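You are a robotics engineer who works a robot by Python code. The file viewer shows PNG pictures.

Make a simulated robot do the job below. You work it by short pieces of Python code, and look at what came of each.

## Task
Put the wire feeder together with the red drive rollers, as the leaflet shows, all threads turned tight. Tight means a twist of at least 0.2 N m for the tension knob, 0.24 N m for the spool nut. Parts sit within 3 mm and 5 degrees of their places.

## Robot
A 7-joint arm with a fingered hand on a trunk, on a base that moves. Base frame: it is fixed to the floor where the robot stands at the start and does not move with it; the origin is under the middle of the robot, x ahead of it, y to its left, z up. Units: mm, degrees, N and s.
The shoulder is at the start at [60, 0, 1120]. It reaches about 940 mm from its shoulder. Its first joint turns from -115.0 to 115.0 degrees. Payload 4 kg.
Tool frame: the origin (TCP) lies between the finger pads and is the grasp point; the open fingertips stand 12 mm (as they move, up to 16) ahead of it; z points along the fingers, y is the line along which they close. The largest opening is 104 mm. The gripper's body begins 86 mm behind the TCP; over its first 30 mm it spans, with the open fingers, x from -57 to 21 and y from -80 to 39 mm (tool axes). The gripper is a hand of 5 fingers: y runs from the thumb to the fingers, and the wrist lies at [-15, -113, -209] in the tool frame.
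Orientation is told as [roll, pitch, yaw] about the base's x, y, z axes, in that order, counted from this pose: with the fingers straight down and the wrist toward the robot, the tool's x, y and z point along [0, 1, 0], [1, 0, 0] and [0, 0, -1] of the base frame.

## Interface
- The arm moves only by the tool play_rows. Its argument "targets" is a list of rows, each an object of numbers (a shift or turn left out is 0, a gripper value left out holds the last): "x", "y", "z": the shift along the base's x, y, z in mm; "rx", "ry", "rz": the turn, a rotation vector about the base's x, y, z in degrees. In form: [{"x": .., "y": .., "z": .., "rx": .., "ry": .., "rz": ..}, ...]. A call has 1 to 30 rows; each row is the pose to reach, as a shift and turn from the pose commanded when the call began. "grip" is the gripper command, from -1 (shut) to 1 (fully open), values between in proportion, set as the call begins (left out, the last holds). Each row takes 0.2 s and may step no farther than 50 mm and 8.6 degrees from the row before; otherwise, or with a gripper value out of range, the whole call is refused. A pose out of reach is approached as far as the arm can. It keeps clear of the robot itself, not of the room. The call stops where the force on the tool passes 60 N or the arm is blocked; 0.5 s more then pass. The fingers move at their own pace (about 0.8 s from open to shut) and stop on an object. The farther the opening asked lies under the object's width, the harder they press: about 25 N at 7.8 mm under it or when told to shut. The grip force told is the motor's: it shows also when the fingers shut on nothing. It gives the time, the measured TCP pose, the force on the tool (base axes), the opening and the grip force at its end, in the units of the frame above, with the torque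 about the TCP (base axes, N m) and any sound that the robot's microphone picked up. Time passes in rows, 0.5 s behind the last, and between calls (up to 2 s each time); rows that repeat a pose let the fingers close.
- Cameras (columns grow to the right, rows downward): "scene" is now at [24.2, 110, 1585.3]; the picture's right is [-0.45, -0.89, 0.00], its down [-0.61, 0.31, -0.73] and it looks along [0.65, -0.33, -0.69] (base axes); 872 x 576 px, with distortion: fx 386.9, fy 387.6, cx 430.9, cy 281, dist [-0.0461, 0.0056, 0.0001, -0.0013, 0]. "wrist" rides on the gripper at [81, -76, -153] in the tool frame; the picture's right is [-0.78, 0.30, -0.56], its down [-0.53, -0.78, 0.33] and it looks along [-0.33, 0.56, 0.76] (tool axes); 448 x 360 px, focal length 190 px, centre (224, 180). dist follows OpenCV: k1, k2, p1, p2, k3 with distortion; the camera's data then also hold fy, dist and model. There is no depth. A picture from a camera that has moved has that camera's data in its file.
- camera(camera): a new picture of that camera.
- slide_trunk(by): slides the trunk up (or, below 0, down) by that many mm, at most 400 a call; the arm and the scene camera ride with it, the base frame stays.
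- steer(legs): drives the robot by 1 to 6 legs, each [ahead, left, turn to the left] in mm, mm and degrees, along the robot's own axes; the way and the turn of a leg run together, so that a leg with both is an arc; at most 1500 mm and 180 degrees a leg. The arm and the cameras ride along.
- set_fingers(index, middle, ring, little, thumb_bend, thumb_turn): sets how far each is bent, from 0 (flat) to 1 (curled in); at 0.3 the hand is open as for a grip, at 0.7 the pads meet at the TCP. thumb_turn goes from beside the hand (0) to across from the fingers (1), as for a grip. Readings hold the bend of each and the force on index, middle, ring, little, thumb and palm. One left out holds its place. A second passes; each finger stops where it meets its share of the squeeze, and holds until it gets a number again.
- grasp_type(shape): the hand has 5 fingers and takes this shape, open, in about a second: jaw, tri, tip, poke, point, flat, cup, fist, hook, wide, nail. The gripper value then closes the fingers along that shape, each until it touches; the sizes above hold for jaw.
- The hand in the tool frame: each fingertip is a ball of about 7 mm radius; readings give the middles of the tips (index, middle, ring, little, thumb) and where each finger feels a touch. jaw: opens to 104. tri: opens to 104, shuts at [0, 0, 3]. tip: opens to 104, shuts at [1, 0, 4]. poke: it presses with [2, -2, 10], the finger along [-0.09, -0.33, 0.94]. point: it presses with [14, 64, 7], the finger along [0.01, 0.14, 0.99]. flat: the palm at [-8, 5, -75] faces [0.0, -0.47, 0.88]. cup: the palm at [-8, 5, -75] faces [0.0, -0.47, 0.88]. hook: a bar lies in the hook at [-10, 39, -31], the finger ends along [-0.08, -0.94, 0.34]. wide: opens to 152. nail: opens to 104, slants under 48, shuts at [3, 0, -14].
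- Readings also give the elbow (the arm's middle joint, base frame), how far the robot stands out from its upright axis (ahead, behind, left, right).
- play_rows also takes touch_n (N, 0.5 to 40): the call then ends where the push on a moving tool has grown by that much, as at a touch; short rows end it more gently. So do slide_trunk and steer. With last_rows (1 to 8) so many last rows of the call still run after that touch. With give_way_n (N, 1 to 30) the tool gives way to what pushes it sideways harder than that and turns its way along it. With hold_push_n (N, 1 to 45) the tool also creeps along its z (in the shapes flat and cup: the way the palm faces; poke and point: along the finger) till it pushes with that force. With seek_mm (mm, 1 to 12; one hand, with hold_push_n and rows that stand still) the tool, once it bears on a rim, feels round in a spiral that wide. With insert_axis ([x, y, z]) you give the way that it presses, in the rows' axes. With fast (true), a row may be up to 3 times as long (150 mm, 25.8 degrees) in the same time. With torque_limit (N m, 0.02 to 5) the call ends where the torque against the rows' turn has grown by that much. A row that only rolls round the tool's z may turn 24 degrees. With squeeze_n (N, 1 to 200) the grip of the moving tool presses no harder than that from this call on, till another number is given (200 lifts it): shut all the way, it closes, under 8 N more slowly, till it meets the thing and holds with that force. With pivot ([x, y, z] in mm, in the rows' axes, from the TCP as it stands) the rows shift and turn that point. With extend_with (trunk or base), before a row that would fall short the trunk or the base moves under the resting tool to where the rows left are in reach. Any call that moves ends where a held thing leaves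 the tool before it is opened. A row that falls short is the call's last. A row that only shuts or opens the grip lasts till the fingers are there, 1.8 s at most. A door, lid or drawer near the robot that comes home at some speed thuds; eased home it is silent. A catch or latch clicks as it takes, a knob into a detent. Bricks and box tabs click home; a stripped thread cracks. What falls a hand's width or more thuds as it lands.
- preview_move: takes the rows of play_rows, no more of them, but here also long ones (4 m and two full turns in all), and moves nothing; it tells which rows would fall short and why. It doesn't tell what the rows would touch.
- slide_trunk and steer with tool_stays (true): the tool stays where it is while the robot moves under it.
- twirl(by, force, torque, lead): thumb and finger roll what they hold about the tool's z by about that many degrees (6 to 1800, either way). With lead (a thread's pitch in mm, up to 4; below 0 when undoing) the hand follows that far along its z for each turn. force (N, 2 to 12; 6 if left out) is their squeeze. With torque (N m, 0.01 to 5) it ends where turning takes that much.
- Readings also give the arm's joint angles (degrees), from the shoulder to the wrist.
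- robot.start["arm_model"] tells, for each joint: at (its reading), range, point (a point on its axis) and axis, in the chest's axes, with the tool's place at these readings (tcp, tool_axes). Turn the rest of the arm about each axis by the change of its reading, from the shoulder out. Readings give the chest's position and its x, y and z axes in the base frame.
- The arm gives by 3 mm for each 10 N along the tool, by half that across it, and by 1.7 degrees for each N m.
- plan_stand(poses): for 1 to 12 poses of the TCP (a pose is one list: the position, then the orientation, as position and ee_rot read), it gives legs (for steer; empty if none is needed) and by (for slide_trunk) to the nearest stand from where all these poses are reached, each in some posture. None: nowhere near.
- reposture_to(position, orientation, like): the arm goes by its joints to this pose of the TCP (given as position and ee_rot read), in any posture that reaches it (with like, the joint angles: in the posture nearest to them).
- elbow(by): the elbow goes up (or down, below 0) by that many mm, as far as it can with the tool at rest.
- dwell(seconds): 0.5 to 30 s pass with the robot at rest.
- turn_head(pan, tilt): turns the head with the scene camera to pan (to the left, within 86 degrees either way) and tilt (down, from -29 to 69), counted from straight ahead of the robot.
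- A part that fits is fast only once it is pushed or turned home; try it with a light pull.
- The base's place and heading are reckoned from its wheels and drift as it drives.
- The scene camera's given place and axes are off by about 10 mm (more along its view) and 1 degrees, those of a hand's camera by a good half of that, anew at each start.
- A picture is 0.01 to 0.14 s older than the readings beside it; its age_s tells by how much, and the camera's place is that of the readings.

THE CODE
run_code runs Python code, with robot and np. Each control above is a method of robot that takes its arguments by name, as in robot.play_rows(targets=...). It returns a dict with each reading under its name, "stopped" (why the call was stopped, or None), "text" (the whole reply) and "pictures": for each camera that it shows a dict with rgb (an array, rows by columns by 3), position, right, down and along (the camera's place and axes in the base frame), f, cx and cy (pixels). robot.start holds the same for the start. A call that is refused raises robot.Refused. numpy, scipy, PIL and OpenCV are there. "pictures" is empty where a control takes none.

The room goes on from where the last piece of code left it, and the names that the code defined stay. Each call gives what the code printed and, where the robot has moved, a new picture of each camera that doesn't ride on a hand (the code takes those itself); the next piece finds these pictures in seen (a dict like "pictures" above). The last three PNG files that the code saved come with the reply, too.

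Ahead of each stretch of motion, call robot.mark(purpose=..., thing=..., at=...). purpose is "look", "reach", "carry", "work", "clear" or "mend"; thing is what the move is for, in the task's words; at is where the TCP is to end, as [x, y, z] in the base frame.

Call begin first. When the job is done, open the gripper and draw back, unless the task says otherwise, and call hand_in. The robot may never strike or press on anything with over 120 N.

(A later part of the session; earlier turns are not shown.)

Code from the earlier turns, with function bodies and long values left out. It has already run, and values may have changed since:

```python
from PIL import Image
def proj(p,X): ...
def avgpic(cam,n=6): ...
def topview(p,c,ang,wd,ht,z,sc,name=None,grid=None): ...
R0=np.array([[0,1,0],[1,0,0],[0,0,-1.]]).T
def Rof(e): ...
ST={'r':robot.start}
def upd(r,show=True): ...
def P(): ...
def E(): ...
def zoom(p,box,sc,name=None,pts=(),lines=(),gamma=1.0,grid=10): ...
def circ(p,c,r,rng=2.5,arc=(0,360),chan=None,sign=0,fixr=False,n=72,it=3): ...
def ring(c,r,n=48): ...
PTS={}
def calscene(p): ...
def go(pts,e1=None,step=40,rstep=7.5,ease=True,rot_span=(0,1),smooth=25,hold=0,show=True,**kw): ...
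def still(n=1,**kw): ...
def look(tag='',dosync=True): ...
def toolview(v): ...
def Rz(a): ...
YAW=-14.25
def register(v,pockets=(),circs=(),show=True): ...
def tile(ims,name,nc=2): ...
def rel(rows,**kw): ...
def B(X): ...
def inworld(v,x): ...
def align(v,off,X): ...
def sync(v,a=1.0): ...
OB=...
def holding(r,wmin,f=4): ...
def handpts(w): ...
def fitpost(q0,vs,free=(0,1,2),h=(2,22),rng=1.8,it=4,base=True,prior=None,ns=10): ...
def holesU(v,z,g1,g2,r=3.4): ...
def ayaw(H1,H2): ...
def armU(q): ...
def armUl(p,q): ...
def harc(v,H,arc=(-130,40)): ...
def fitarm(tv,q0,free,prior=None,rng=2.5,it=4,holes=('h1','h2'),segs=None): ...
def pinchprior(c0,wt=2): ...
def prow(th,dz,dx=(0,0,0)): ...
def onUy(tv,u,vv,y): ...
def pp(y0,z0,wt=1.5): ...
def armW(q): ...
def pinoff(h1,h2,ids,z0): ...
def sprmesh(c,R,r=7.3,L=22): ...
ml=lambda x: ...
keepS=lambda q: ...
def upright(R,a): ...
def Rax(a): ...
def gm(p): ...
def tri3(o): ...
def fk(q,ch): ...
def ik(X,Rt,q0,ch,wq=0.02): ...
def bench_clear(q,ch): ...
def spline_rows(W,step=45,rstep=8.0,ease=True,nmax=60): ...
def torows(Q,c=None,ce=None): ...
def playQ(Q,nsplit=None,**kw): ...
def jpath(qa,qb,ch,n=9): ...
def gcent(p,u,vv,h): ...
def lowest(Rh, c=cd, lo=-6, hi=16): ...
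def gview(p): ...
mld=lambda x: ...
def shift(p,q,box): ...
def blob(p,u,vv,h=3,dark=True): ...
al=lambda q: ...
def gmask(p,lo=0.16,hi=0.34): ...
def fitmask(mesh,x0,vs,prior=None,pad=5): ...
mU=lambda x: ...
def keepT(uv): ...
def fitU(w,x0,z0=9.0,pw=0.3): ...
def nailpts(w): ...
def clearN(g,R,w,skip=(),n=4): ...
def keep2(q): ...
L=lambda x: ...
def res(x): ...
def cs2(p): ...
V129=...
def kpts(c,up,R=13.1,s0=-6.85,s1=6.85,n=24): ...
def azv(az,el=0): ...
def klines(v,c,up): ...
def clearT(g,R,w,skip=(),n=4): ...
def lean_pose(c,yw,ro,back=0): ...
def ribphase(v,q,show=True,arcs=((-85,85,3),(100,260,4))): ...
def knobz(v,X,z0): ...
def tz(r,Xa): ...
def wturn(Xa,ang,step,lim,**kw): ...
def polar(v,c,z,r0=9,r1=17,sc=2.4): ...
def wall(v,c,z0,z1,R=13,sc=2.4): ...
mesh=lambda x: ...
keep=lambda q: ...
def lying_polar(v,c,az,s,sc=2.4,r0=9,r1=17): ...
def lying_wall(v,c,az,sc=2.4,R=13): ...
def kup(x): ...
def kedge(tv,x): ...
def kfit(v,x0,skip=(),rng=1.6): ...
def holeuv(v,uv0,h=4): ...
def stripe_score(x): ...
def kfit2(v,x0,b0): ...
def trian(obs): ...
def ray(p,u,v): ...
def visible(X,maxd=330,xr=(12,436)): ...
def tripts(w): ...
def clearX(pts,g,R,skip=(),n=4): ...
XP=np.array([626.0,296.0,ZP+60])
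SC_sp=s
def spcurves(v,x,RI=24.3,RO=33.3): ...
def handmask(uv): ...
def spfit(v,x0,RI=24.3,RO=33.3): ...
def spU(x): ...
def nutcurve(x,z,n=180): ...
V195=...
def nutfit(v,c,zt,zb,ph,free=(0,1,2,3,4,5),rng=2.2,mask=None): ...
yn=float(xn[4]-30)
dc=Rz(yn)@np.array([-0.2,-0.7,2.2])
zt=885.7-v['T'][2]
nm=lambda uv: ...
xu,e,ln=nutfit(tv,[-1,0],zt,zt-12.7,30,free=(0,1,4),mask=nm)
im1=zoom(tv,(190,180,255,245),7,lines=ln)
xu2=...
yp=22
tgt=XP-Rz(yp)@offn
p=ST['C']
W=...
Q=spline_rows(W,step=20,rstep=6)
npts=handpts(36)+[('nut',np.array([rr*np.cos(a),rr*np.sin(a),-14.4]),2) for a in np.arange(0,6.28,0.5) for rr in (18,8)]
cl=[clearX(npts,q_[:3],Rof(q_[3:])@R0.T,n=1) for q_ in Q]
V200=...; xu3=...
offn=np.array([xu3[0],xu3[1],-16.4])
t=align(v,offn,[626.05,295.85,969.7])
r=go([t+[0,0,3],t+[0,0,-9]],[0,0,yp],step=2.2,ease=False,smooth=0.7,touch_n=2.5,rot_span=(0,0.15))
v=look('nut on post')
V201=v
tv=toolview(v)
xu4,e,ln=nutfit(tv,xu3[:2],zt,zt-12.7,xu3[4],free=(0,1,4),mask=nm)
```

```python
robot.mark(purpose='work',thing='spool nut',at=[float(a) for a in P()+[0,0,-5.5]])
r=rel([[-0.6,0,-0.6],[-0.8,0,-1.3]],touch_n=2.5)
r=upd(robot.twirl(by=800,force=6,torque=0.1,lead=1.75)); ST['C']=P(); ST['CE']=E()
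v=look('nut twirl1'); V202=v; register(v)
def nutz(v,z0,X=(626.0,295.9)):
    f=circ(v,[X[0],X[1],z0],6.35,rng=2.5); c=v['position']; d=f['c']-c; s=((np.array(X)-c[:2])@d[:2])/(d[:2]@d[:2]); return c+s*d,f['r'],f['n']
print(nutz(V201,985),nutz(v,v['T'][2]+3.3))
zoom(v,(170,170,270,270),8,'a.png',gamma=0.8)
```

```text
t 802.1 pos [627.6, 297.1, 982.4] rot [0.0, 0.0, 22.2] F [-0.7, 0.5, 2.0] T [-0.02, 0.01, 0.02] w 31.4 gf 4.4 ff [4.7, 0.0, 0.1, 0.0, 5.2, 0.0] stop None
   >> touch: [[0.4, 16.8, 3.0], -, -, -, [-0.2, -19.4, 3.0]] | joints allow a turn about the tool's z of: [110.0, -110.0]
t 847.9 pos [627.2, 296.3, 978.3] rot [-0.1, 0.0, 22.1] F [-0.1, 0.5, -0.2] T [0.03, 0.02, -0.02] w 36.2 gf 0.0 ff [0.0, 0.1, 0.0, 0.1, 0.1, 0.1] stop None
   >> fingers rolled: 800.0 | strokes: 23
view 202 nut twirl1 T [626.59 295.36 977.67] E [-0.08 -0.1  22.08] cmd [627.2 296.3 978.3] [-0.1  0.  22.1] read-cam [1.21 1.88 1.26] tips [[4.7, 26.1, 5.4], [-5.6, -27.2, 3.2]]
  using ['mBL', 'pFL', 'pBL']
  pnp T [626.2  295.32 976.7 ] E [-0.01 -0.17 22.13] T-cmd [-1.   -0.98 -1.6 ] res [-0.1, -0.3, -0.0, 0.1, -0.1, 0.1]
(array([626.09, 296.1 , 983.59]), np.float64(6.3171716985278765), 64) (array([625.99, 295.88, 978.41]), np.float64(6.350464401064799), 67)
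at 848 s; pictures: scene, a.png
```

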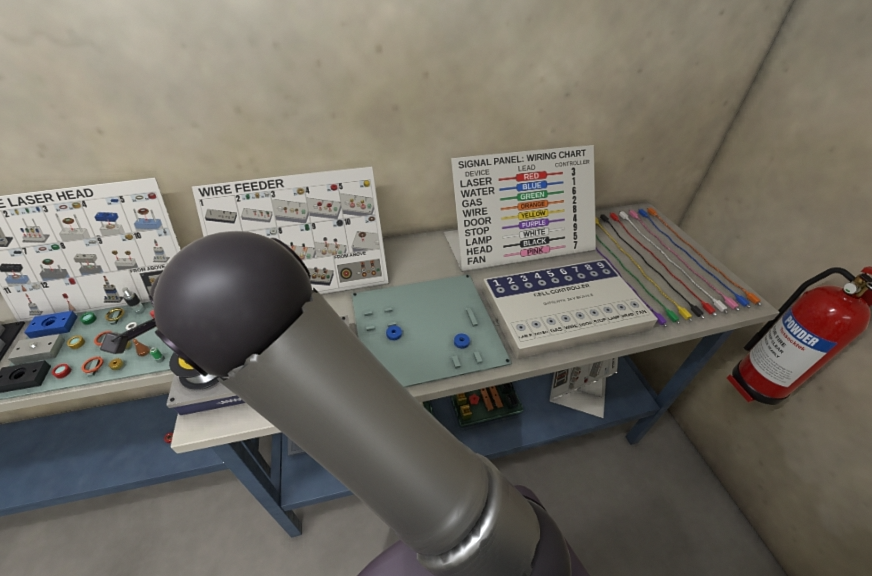

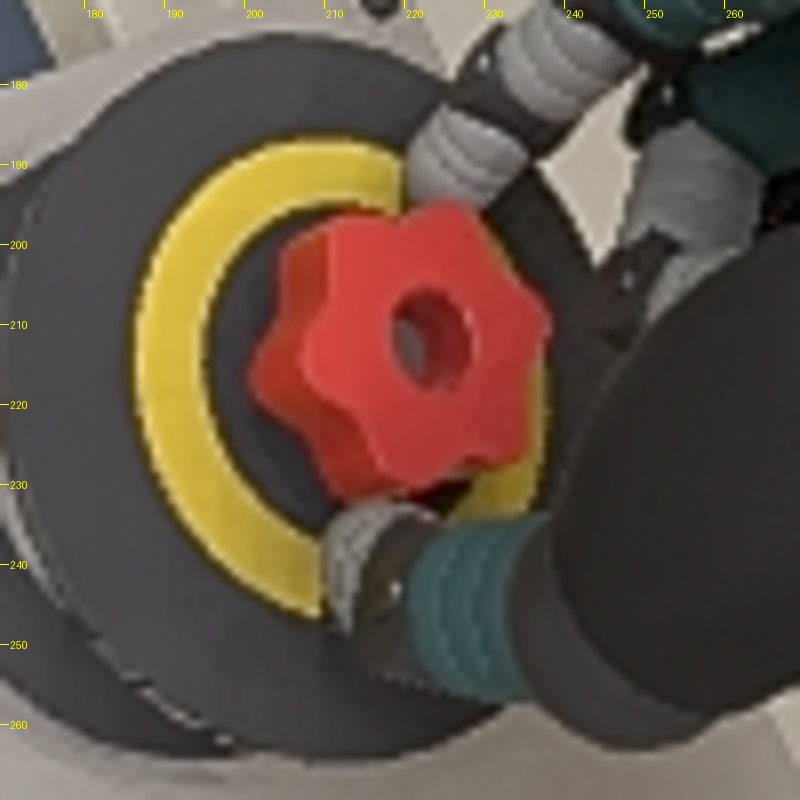

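```python
r=upd(robot.twirl(by=540,force=6,torque=0.1,lead=1.75)); ST['C']=P(); ST['CE']=E()
v=look('nut twirl2'); V203=v; register(v)
Yn,rr_,n_=nutz(v,978); print(Yn,rr_,n_)
x=np.linalg.inv(v['R']@R0.T)@(Yn-v['T']); print('nut top in U',x)
f=circ(v,[626,296,959.2],33.2,rng=2.5,arc=(70,235)); print(f['c'],f['r'])
zoom(v,(170,170,270,270),8,'a.png',gamma=0.8)
```

```text
t 863.8 pos [626.9, 296.8, 978.2] rot [0.0, 0.2, 21.7] F [-0.2, 0.2, 0.1] T [0.04, -0.01, 0.0] w 54.7 gf 0.0 ff [0.0, 0.1, 0.0, 0.0, 0.0, 0.1] stop the twist at the wrist rose to the torque asked for
   >> fingers rolled: 68.0 | strokes: 2 | stopped: the twist at the wrist rose to the torque asked for
view 203 nut twirl2 T [626.27 296.18 977.51] E [ 0.02  0.12 21.69] cmd [626.9 296.8 978.2] [ 0.   0.2 21.7] read-cam [1.25 1.25 1.38] tips [[0.5, 33.6, 5.2], [0.0, -34.5, 2.8]]
  using ['pFL', 'pBL']
  pnp T [625.91 295.79 976.93] E [ 0.03  0.06 21.69] T-cmd [-0.99 -1.01 -1.27] res [0.1, 0.0, -0.1, 0.0]
[625.92 295.72 978.2 ] 6.364135663636968 57
nut top in U [-0.02 -0.07  1.27]
[626.48 294.87 959.2 ] 33.517079270876266
at 864 s; pictures: scene, a.png
```

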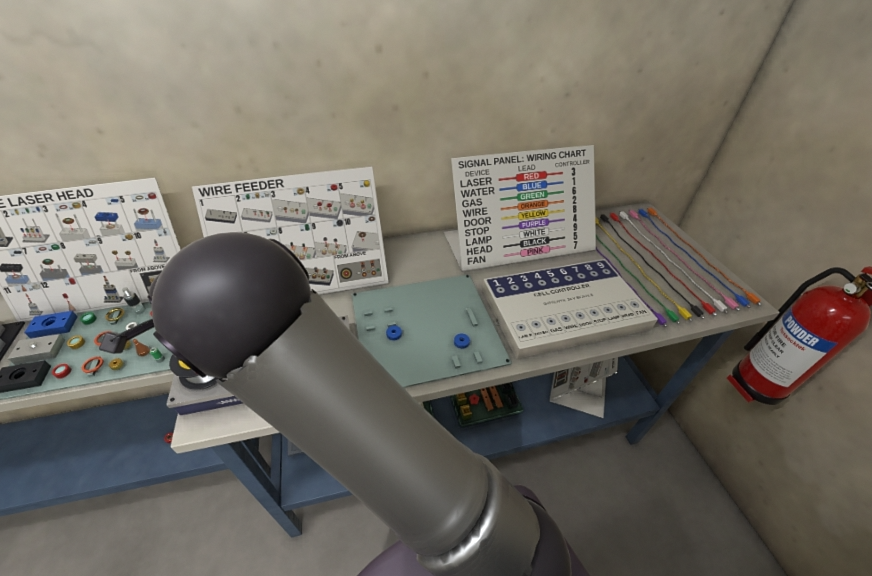

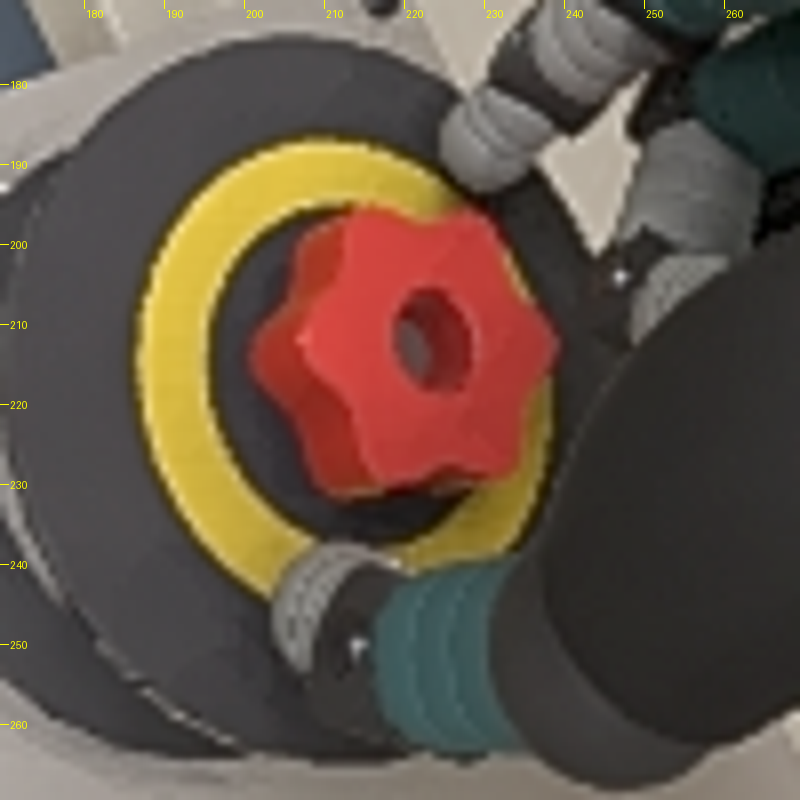

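```python
XN=np.array([626.0,295.9]); dc=Rz(22)@np.array([x[0]+0.6,x[1]-0.2,-1.0])
r=rel([dc*0.7,dc,dc,dc,dc],grip=-1,squeeze_n=20)
print(r['fingertips'][0],r['fingertips'][4])
if r['finger forces'][4]<14: r=still(2); print(r['fingertips'][0],r['fingertips'][4])
r=wturn(XN,72,4,0.32)
ts=[]
for i in range(2):
    r=robot.dwell(seconds=0.5); ts.append(tz(r,XN)); print(r['ft_torque'],r['force'],r['finger forces'],[l for l in r['text'].split('\n') if 'heard' in l])
ST['r']=r; print(np.round(ts,3),r['joint angles'])
v=look('nut wrist'); V204=v; register(v); print(nutz(v,978))
zoom(v,(150,150,290,290),6,'a.png',gamma=0.8)
```

```text
t 866.3 pos [628.3, 296.1, 976.3] rot [0.1, 0.2, 21.7] F [-1.2, 0.6, 2.1] T [0.0, 0.01, 0.05] w 29.8 gf 20.0 ff [17.9, 0.0, 0.0, 0.1, 19.6, 0.0] stop None
   >> mean force: [-1.24, -0.2, 1.59] | touch: [[0.1, 18.1, 3.6], -, -, -, [0.1, -17.5, 3.5]] | joints allow a turn about the tool's z of: [110.0, -110.0]
[0.4, 21.7, 4.4] [0.1, -22.4, 3.0]
t 869.7 pos [627.9, 296.0, 976.6] rot [0.0, 0.2, -5.4] F [-1.5, 1.1, 0.2] T [-0.01, 0.02, 0.32] w 29.3 gf 19.7 ff [20.0, 0.0, 0.0, 0.0, 21.2, 0.0] stop stopped in row 8: the torque grew by the amount asked; the commanded pose is now the measured one
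   >> touch: [[-0.9, 17.2, 3.9], -, -, -, [-0.9, -19.2, 2.6]] | joints allow a turn about the tool's z of: [90.0, -140.0] | stopped in row 8: the torque grew by the amount asked; the commanded pose is now the measured one
   Tz about axis 0.322 [-0.1, 21.8, 3.5] [-7.8, -2.9, -59.2] [-0.8, -23.7, 3.3]
[0.03, 0.01, 0.36] [-1.9, 0.1, 1.0] [19.5, 0.0, 0.0, 0.1, 21.3, 0.0] []
[0.01, 0.0, 0.33] [-1.8, -0.9, 0.3] [19.4, 0.0, 0.0, 0.1, 21.2, 0.1] []
[0.36 0.33] [-57.8, 50.8, -42.1, 78.7, 16.0, 29.6, 29.9]
view 204 nut wrist T [627.82 295.86 975.94] E [ 0.04  0.27 -5.2 ] cmd [627.9 296.  976.6] [ 0.   0.2 -5.4] read-cam [0.16 0.68 1.32] tips [[-0.1, 21.8, 3.5], [-0.8, -23.7, 3.3]]
  using ['pFL', 'pBL']
  pnp T [627.12 295.41 975.36] E [ 0.06  0.28 -5.19] T-cmd [-0.78 -0.59 -1.24] res [0.0, 0.2, -0.0, 0.0]
(array([626.08, 295.97, 978.22]), np.float64(6.401074967773156), 66)
at 871 s; pictures: scene, a.png
```

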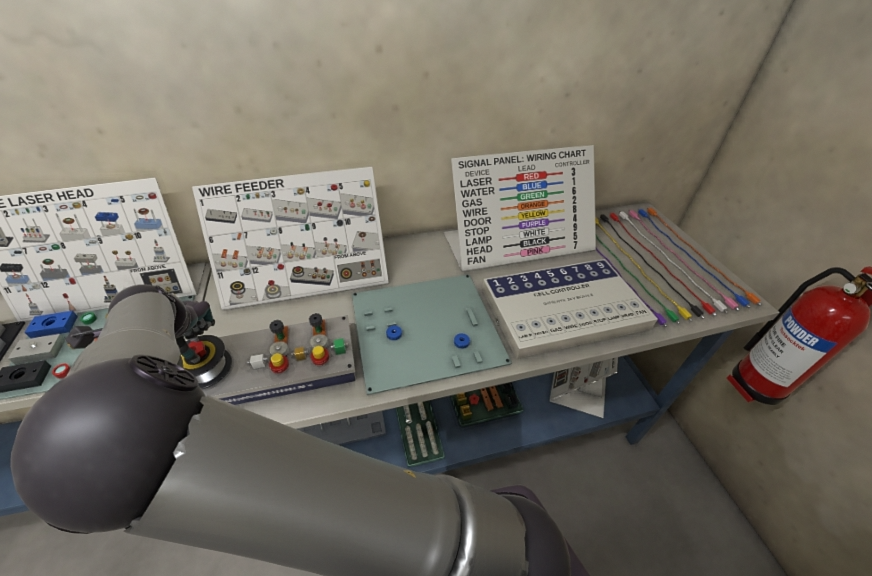

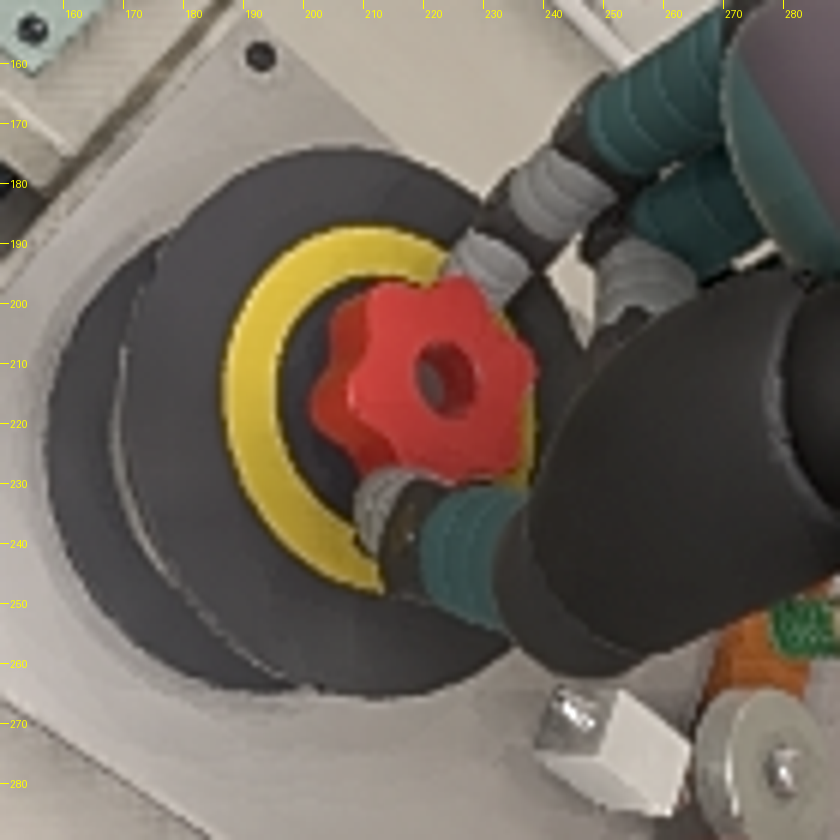

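```python
p=P(); ST['C']=p.copy(); ST['CE']=E(); h=np.array([490,-20,1070.0])
robot.mark(purpose='clear',thing='wire feeder',at=[float(a) for a in h])
W=[(None,ST['CE']),(p+[0,0,34],[0,0,-3]),([575,190,1055],[0,0,8]),(h,[0,0,25])]
Q=spline_rows(W,step=36,rstep=7)
r=upd(robot.play_rows(targets=[dict(x=0,y=0,z=0)]*3+torows(Q),grip=1.0))
if r['stopped']: ST['C']=P(); ST['CE']=E()
else: ST['C']=Q[-1,:3].copy(); ST['CE']=Q[-1,3:].copy()
v=look('final'); V205=v; register(v,circs=[('blue1',17.6)])
zoom(v,(0,0,448,360),2.4,'a.png',grid=50)
SF=calscene(avgpic('scene',10)); zoom(SF,(150,160,400,430),4.2,'b.png',grid=50)
```

```text
t 877.0 pos [488.6, -21.2, 1068.9] rot [0.2, -0.4, 24.3] F [-0.3, 0.3, -0.4] T [-0.01, 0.0, -0.02] w 99.8 gf 0.1 ff [0.1, 0.0, 0.1, 0.0, 0.1, 0.1] stop None
   >> joints allow a turn about the tool's z of: [20.0, -170.0]
view 205 final T [ 488.63  -21.29 1068.89] E [ 0.19 -0.42 24.38] cmd [ 490.  -20. 1070.] [ 0.  0. 25.] read-cam [-0.06  0.17  0.01] tips [[0.6, 54.2, 3.2], [0.0, -60.4, 0.7]]
  using ['mFL', 'mBL', 'pFR', 'pBR', 'pFL']
  pnp T [ 488.    -21.1  1068.64] E [ 0.23 -0.38 24.43] T-cmd [-2.   -1.1  -1.36] res [-0.2, 0.1, -0.1, 0.1, -0.1, 0.0, 0.1, 0.1, 0.1, -0.1]
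at 877 s; pictures: scene, a.png, b.png
```

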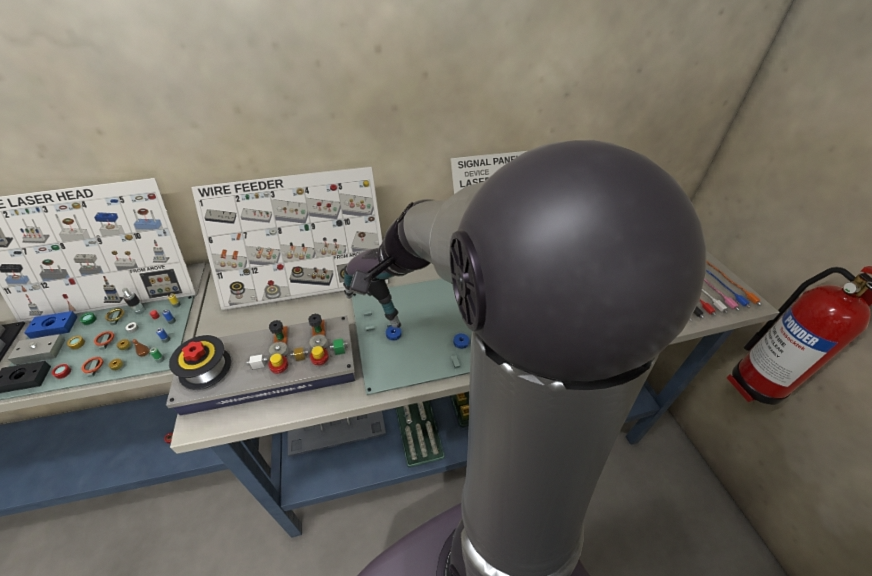

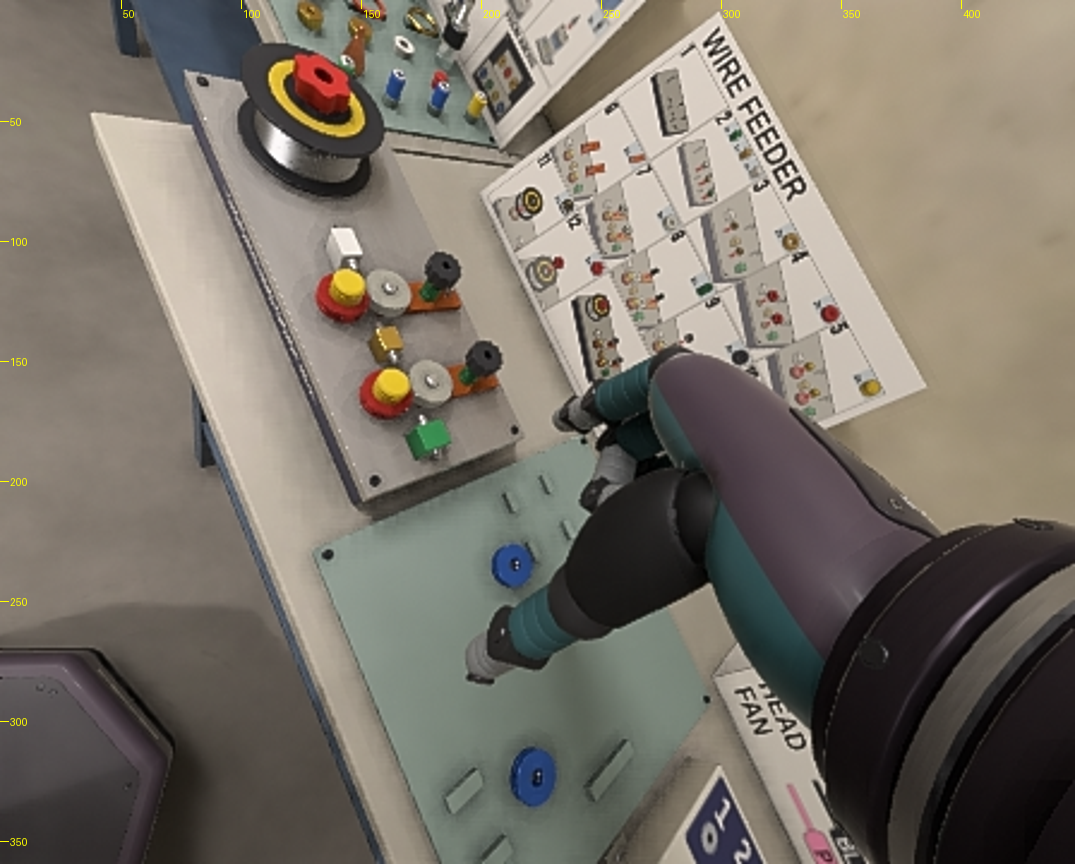

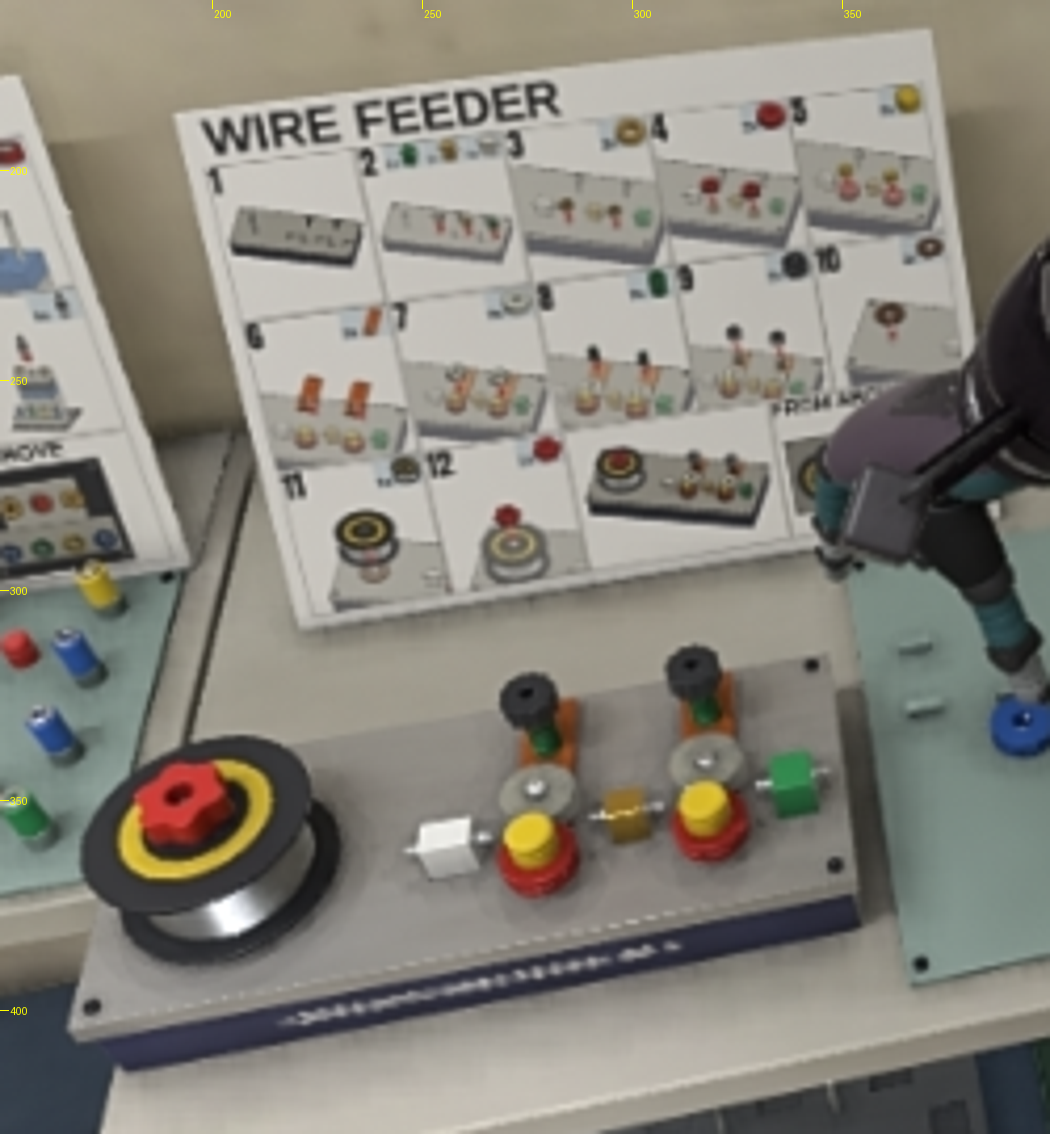

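```python
v=V205; v['rgb']=avgpic('wrist',10)['rgb']
for k,X_,rr in [('spool ring',[626,296,959.5],33.2),('nut hole',[626,295.9,978.5],6.35),('knobL',[632.8,142.4,959.4],3.3),('knobR',[613.4,65,959.4],3.3),('capL',[560.5,160.7,946.7],10.9),('capR',[540.9,83.4,946.7],10.9),('greyL',[596.2,153.3,929.7],17.8),('greyR',[576.4,75.1,929.7],17.8),('blue1',PTS['blue1'],17.6),('blue2',PTS['blue2'],17.6)]:
    f=circ(v,X_,rr,rng=2.5); print(k,None if f is None else (np.round(f['c']-X_,1)[:2],round(f['r'],1),f['n']))
obs=[]
for w in (V195,V200,V203,V204,V205):
    f=circ(w,[626,296,959.5],33.2,rng=2.5,arc=(0,360) if w in (V195,) else (70,240)) if False else circ(w,[626,296,959.5],33.2,rng=2.5,arc=(90,250),fixr=True); obs.append((w,*f['uv']))
print('spool top',tri3(obs))
a=robot.start['pictures']['scene']['rgb']; b=SF['rgb']
tile([Image.fromarray(a).crop((0,130,872,480)),Image.fromarray(b).crop((0,130,872,480)),Image.fromarray(SC_sp['rgb']).crop((0,130,872,480))],'a.png',nc=1)
ims=[Image.fromarray(topview(v,(600,170),YAW,380,190,935,2.7))]
w=V129; ims.append(zoom(w,(100,20,230,140),4.2,grid=0))
tile(ims,'b.png',nc=1)
```

```text
spool ring (array([0.3, 0.3]), np.float64(33.4), 54)
nut hole (array([-0.1,  0.2]), np.float64(6.2), 60)
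knobL (array([0.2, 0.7]), np.float64(3.2), 58)
knobR (array([-0.4,  0.6]), np.float64(3.1), 56)
capL (array([-1.6, -0.4]), np.float64(10.7), 57)
capR (array([-1.4, -0.4]), np.float64(10.8), 51)
greyL (array([-0.9,  0.3]), np.float64(17.9), 55)
greyR (array([-0.1, -0.3]), np.float64(17.7), 52)
blue1 (array([-0.3,  0.2]), np.float64(18.0), 42)
blue2 (array([-0.9, -0.2]), np.float64(18.0), 59)
spool top (array([625.63, 295.43, 960.32]), [[-0.2, -0.0], [-0.1, 0.1], [0.0, -0.1], [0.1, 0.1], [0.1, -0.0]])
at 877 s; pictures: a.png, b.png
```

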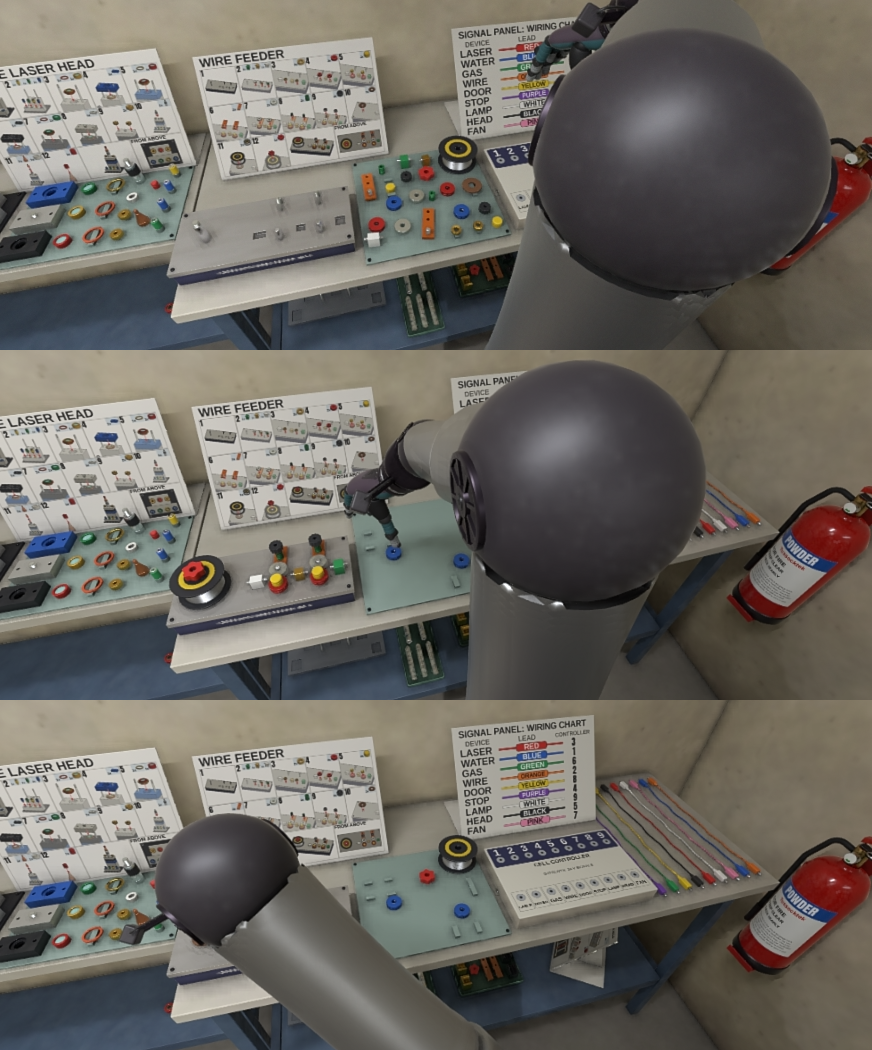

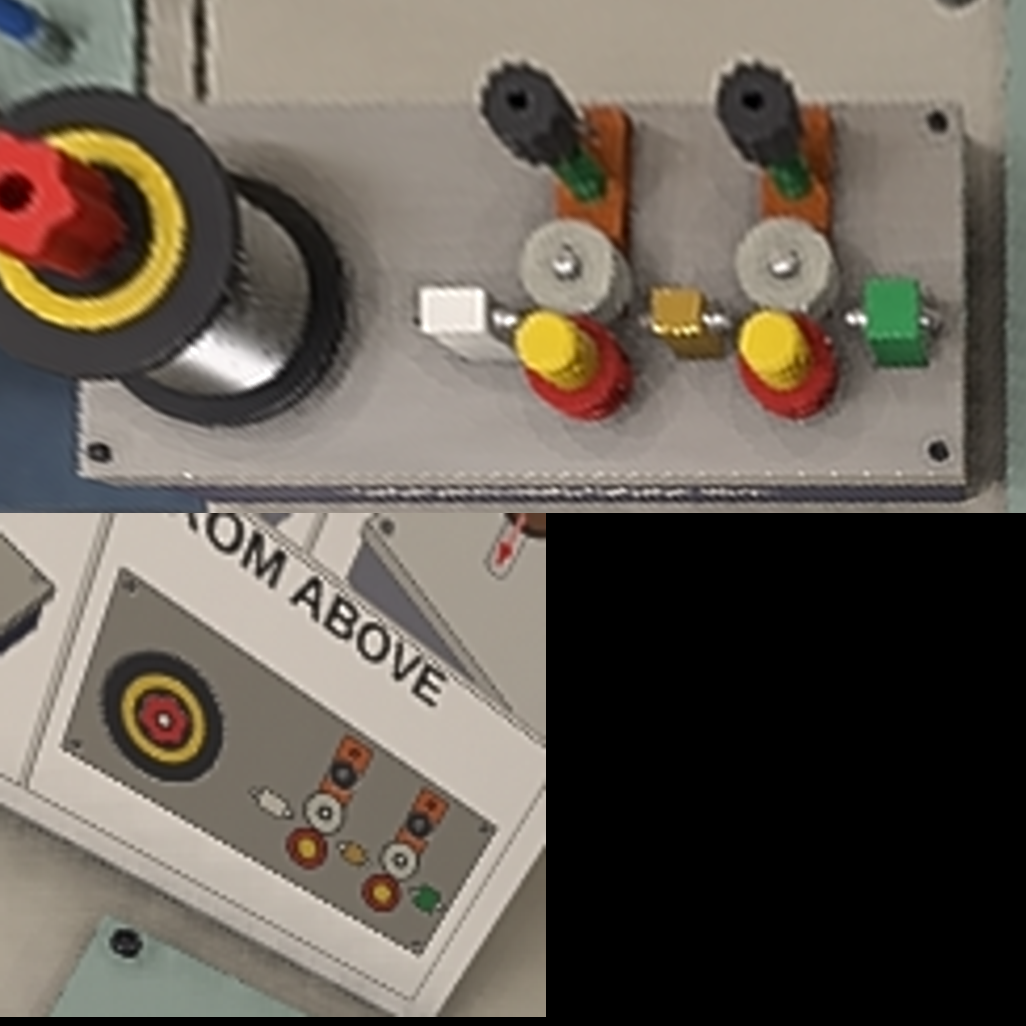

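Request:
hand_in()

```text
Handed in.
```

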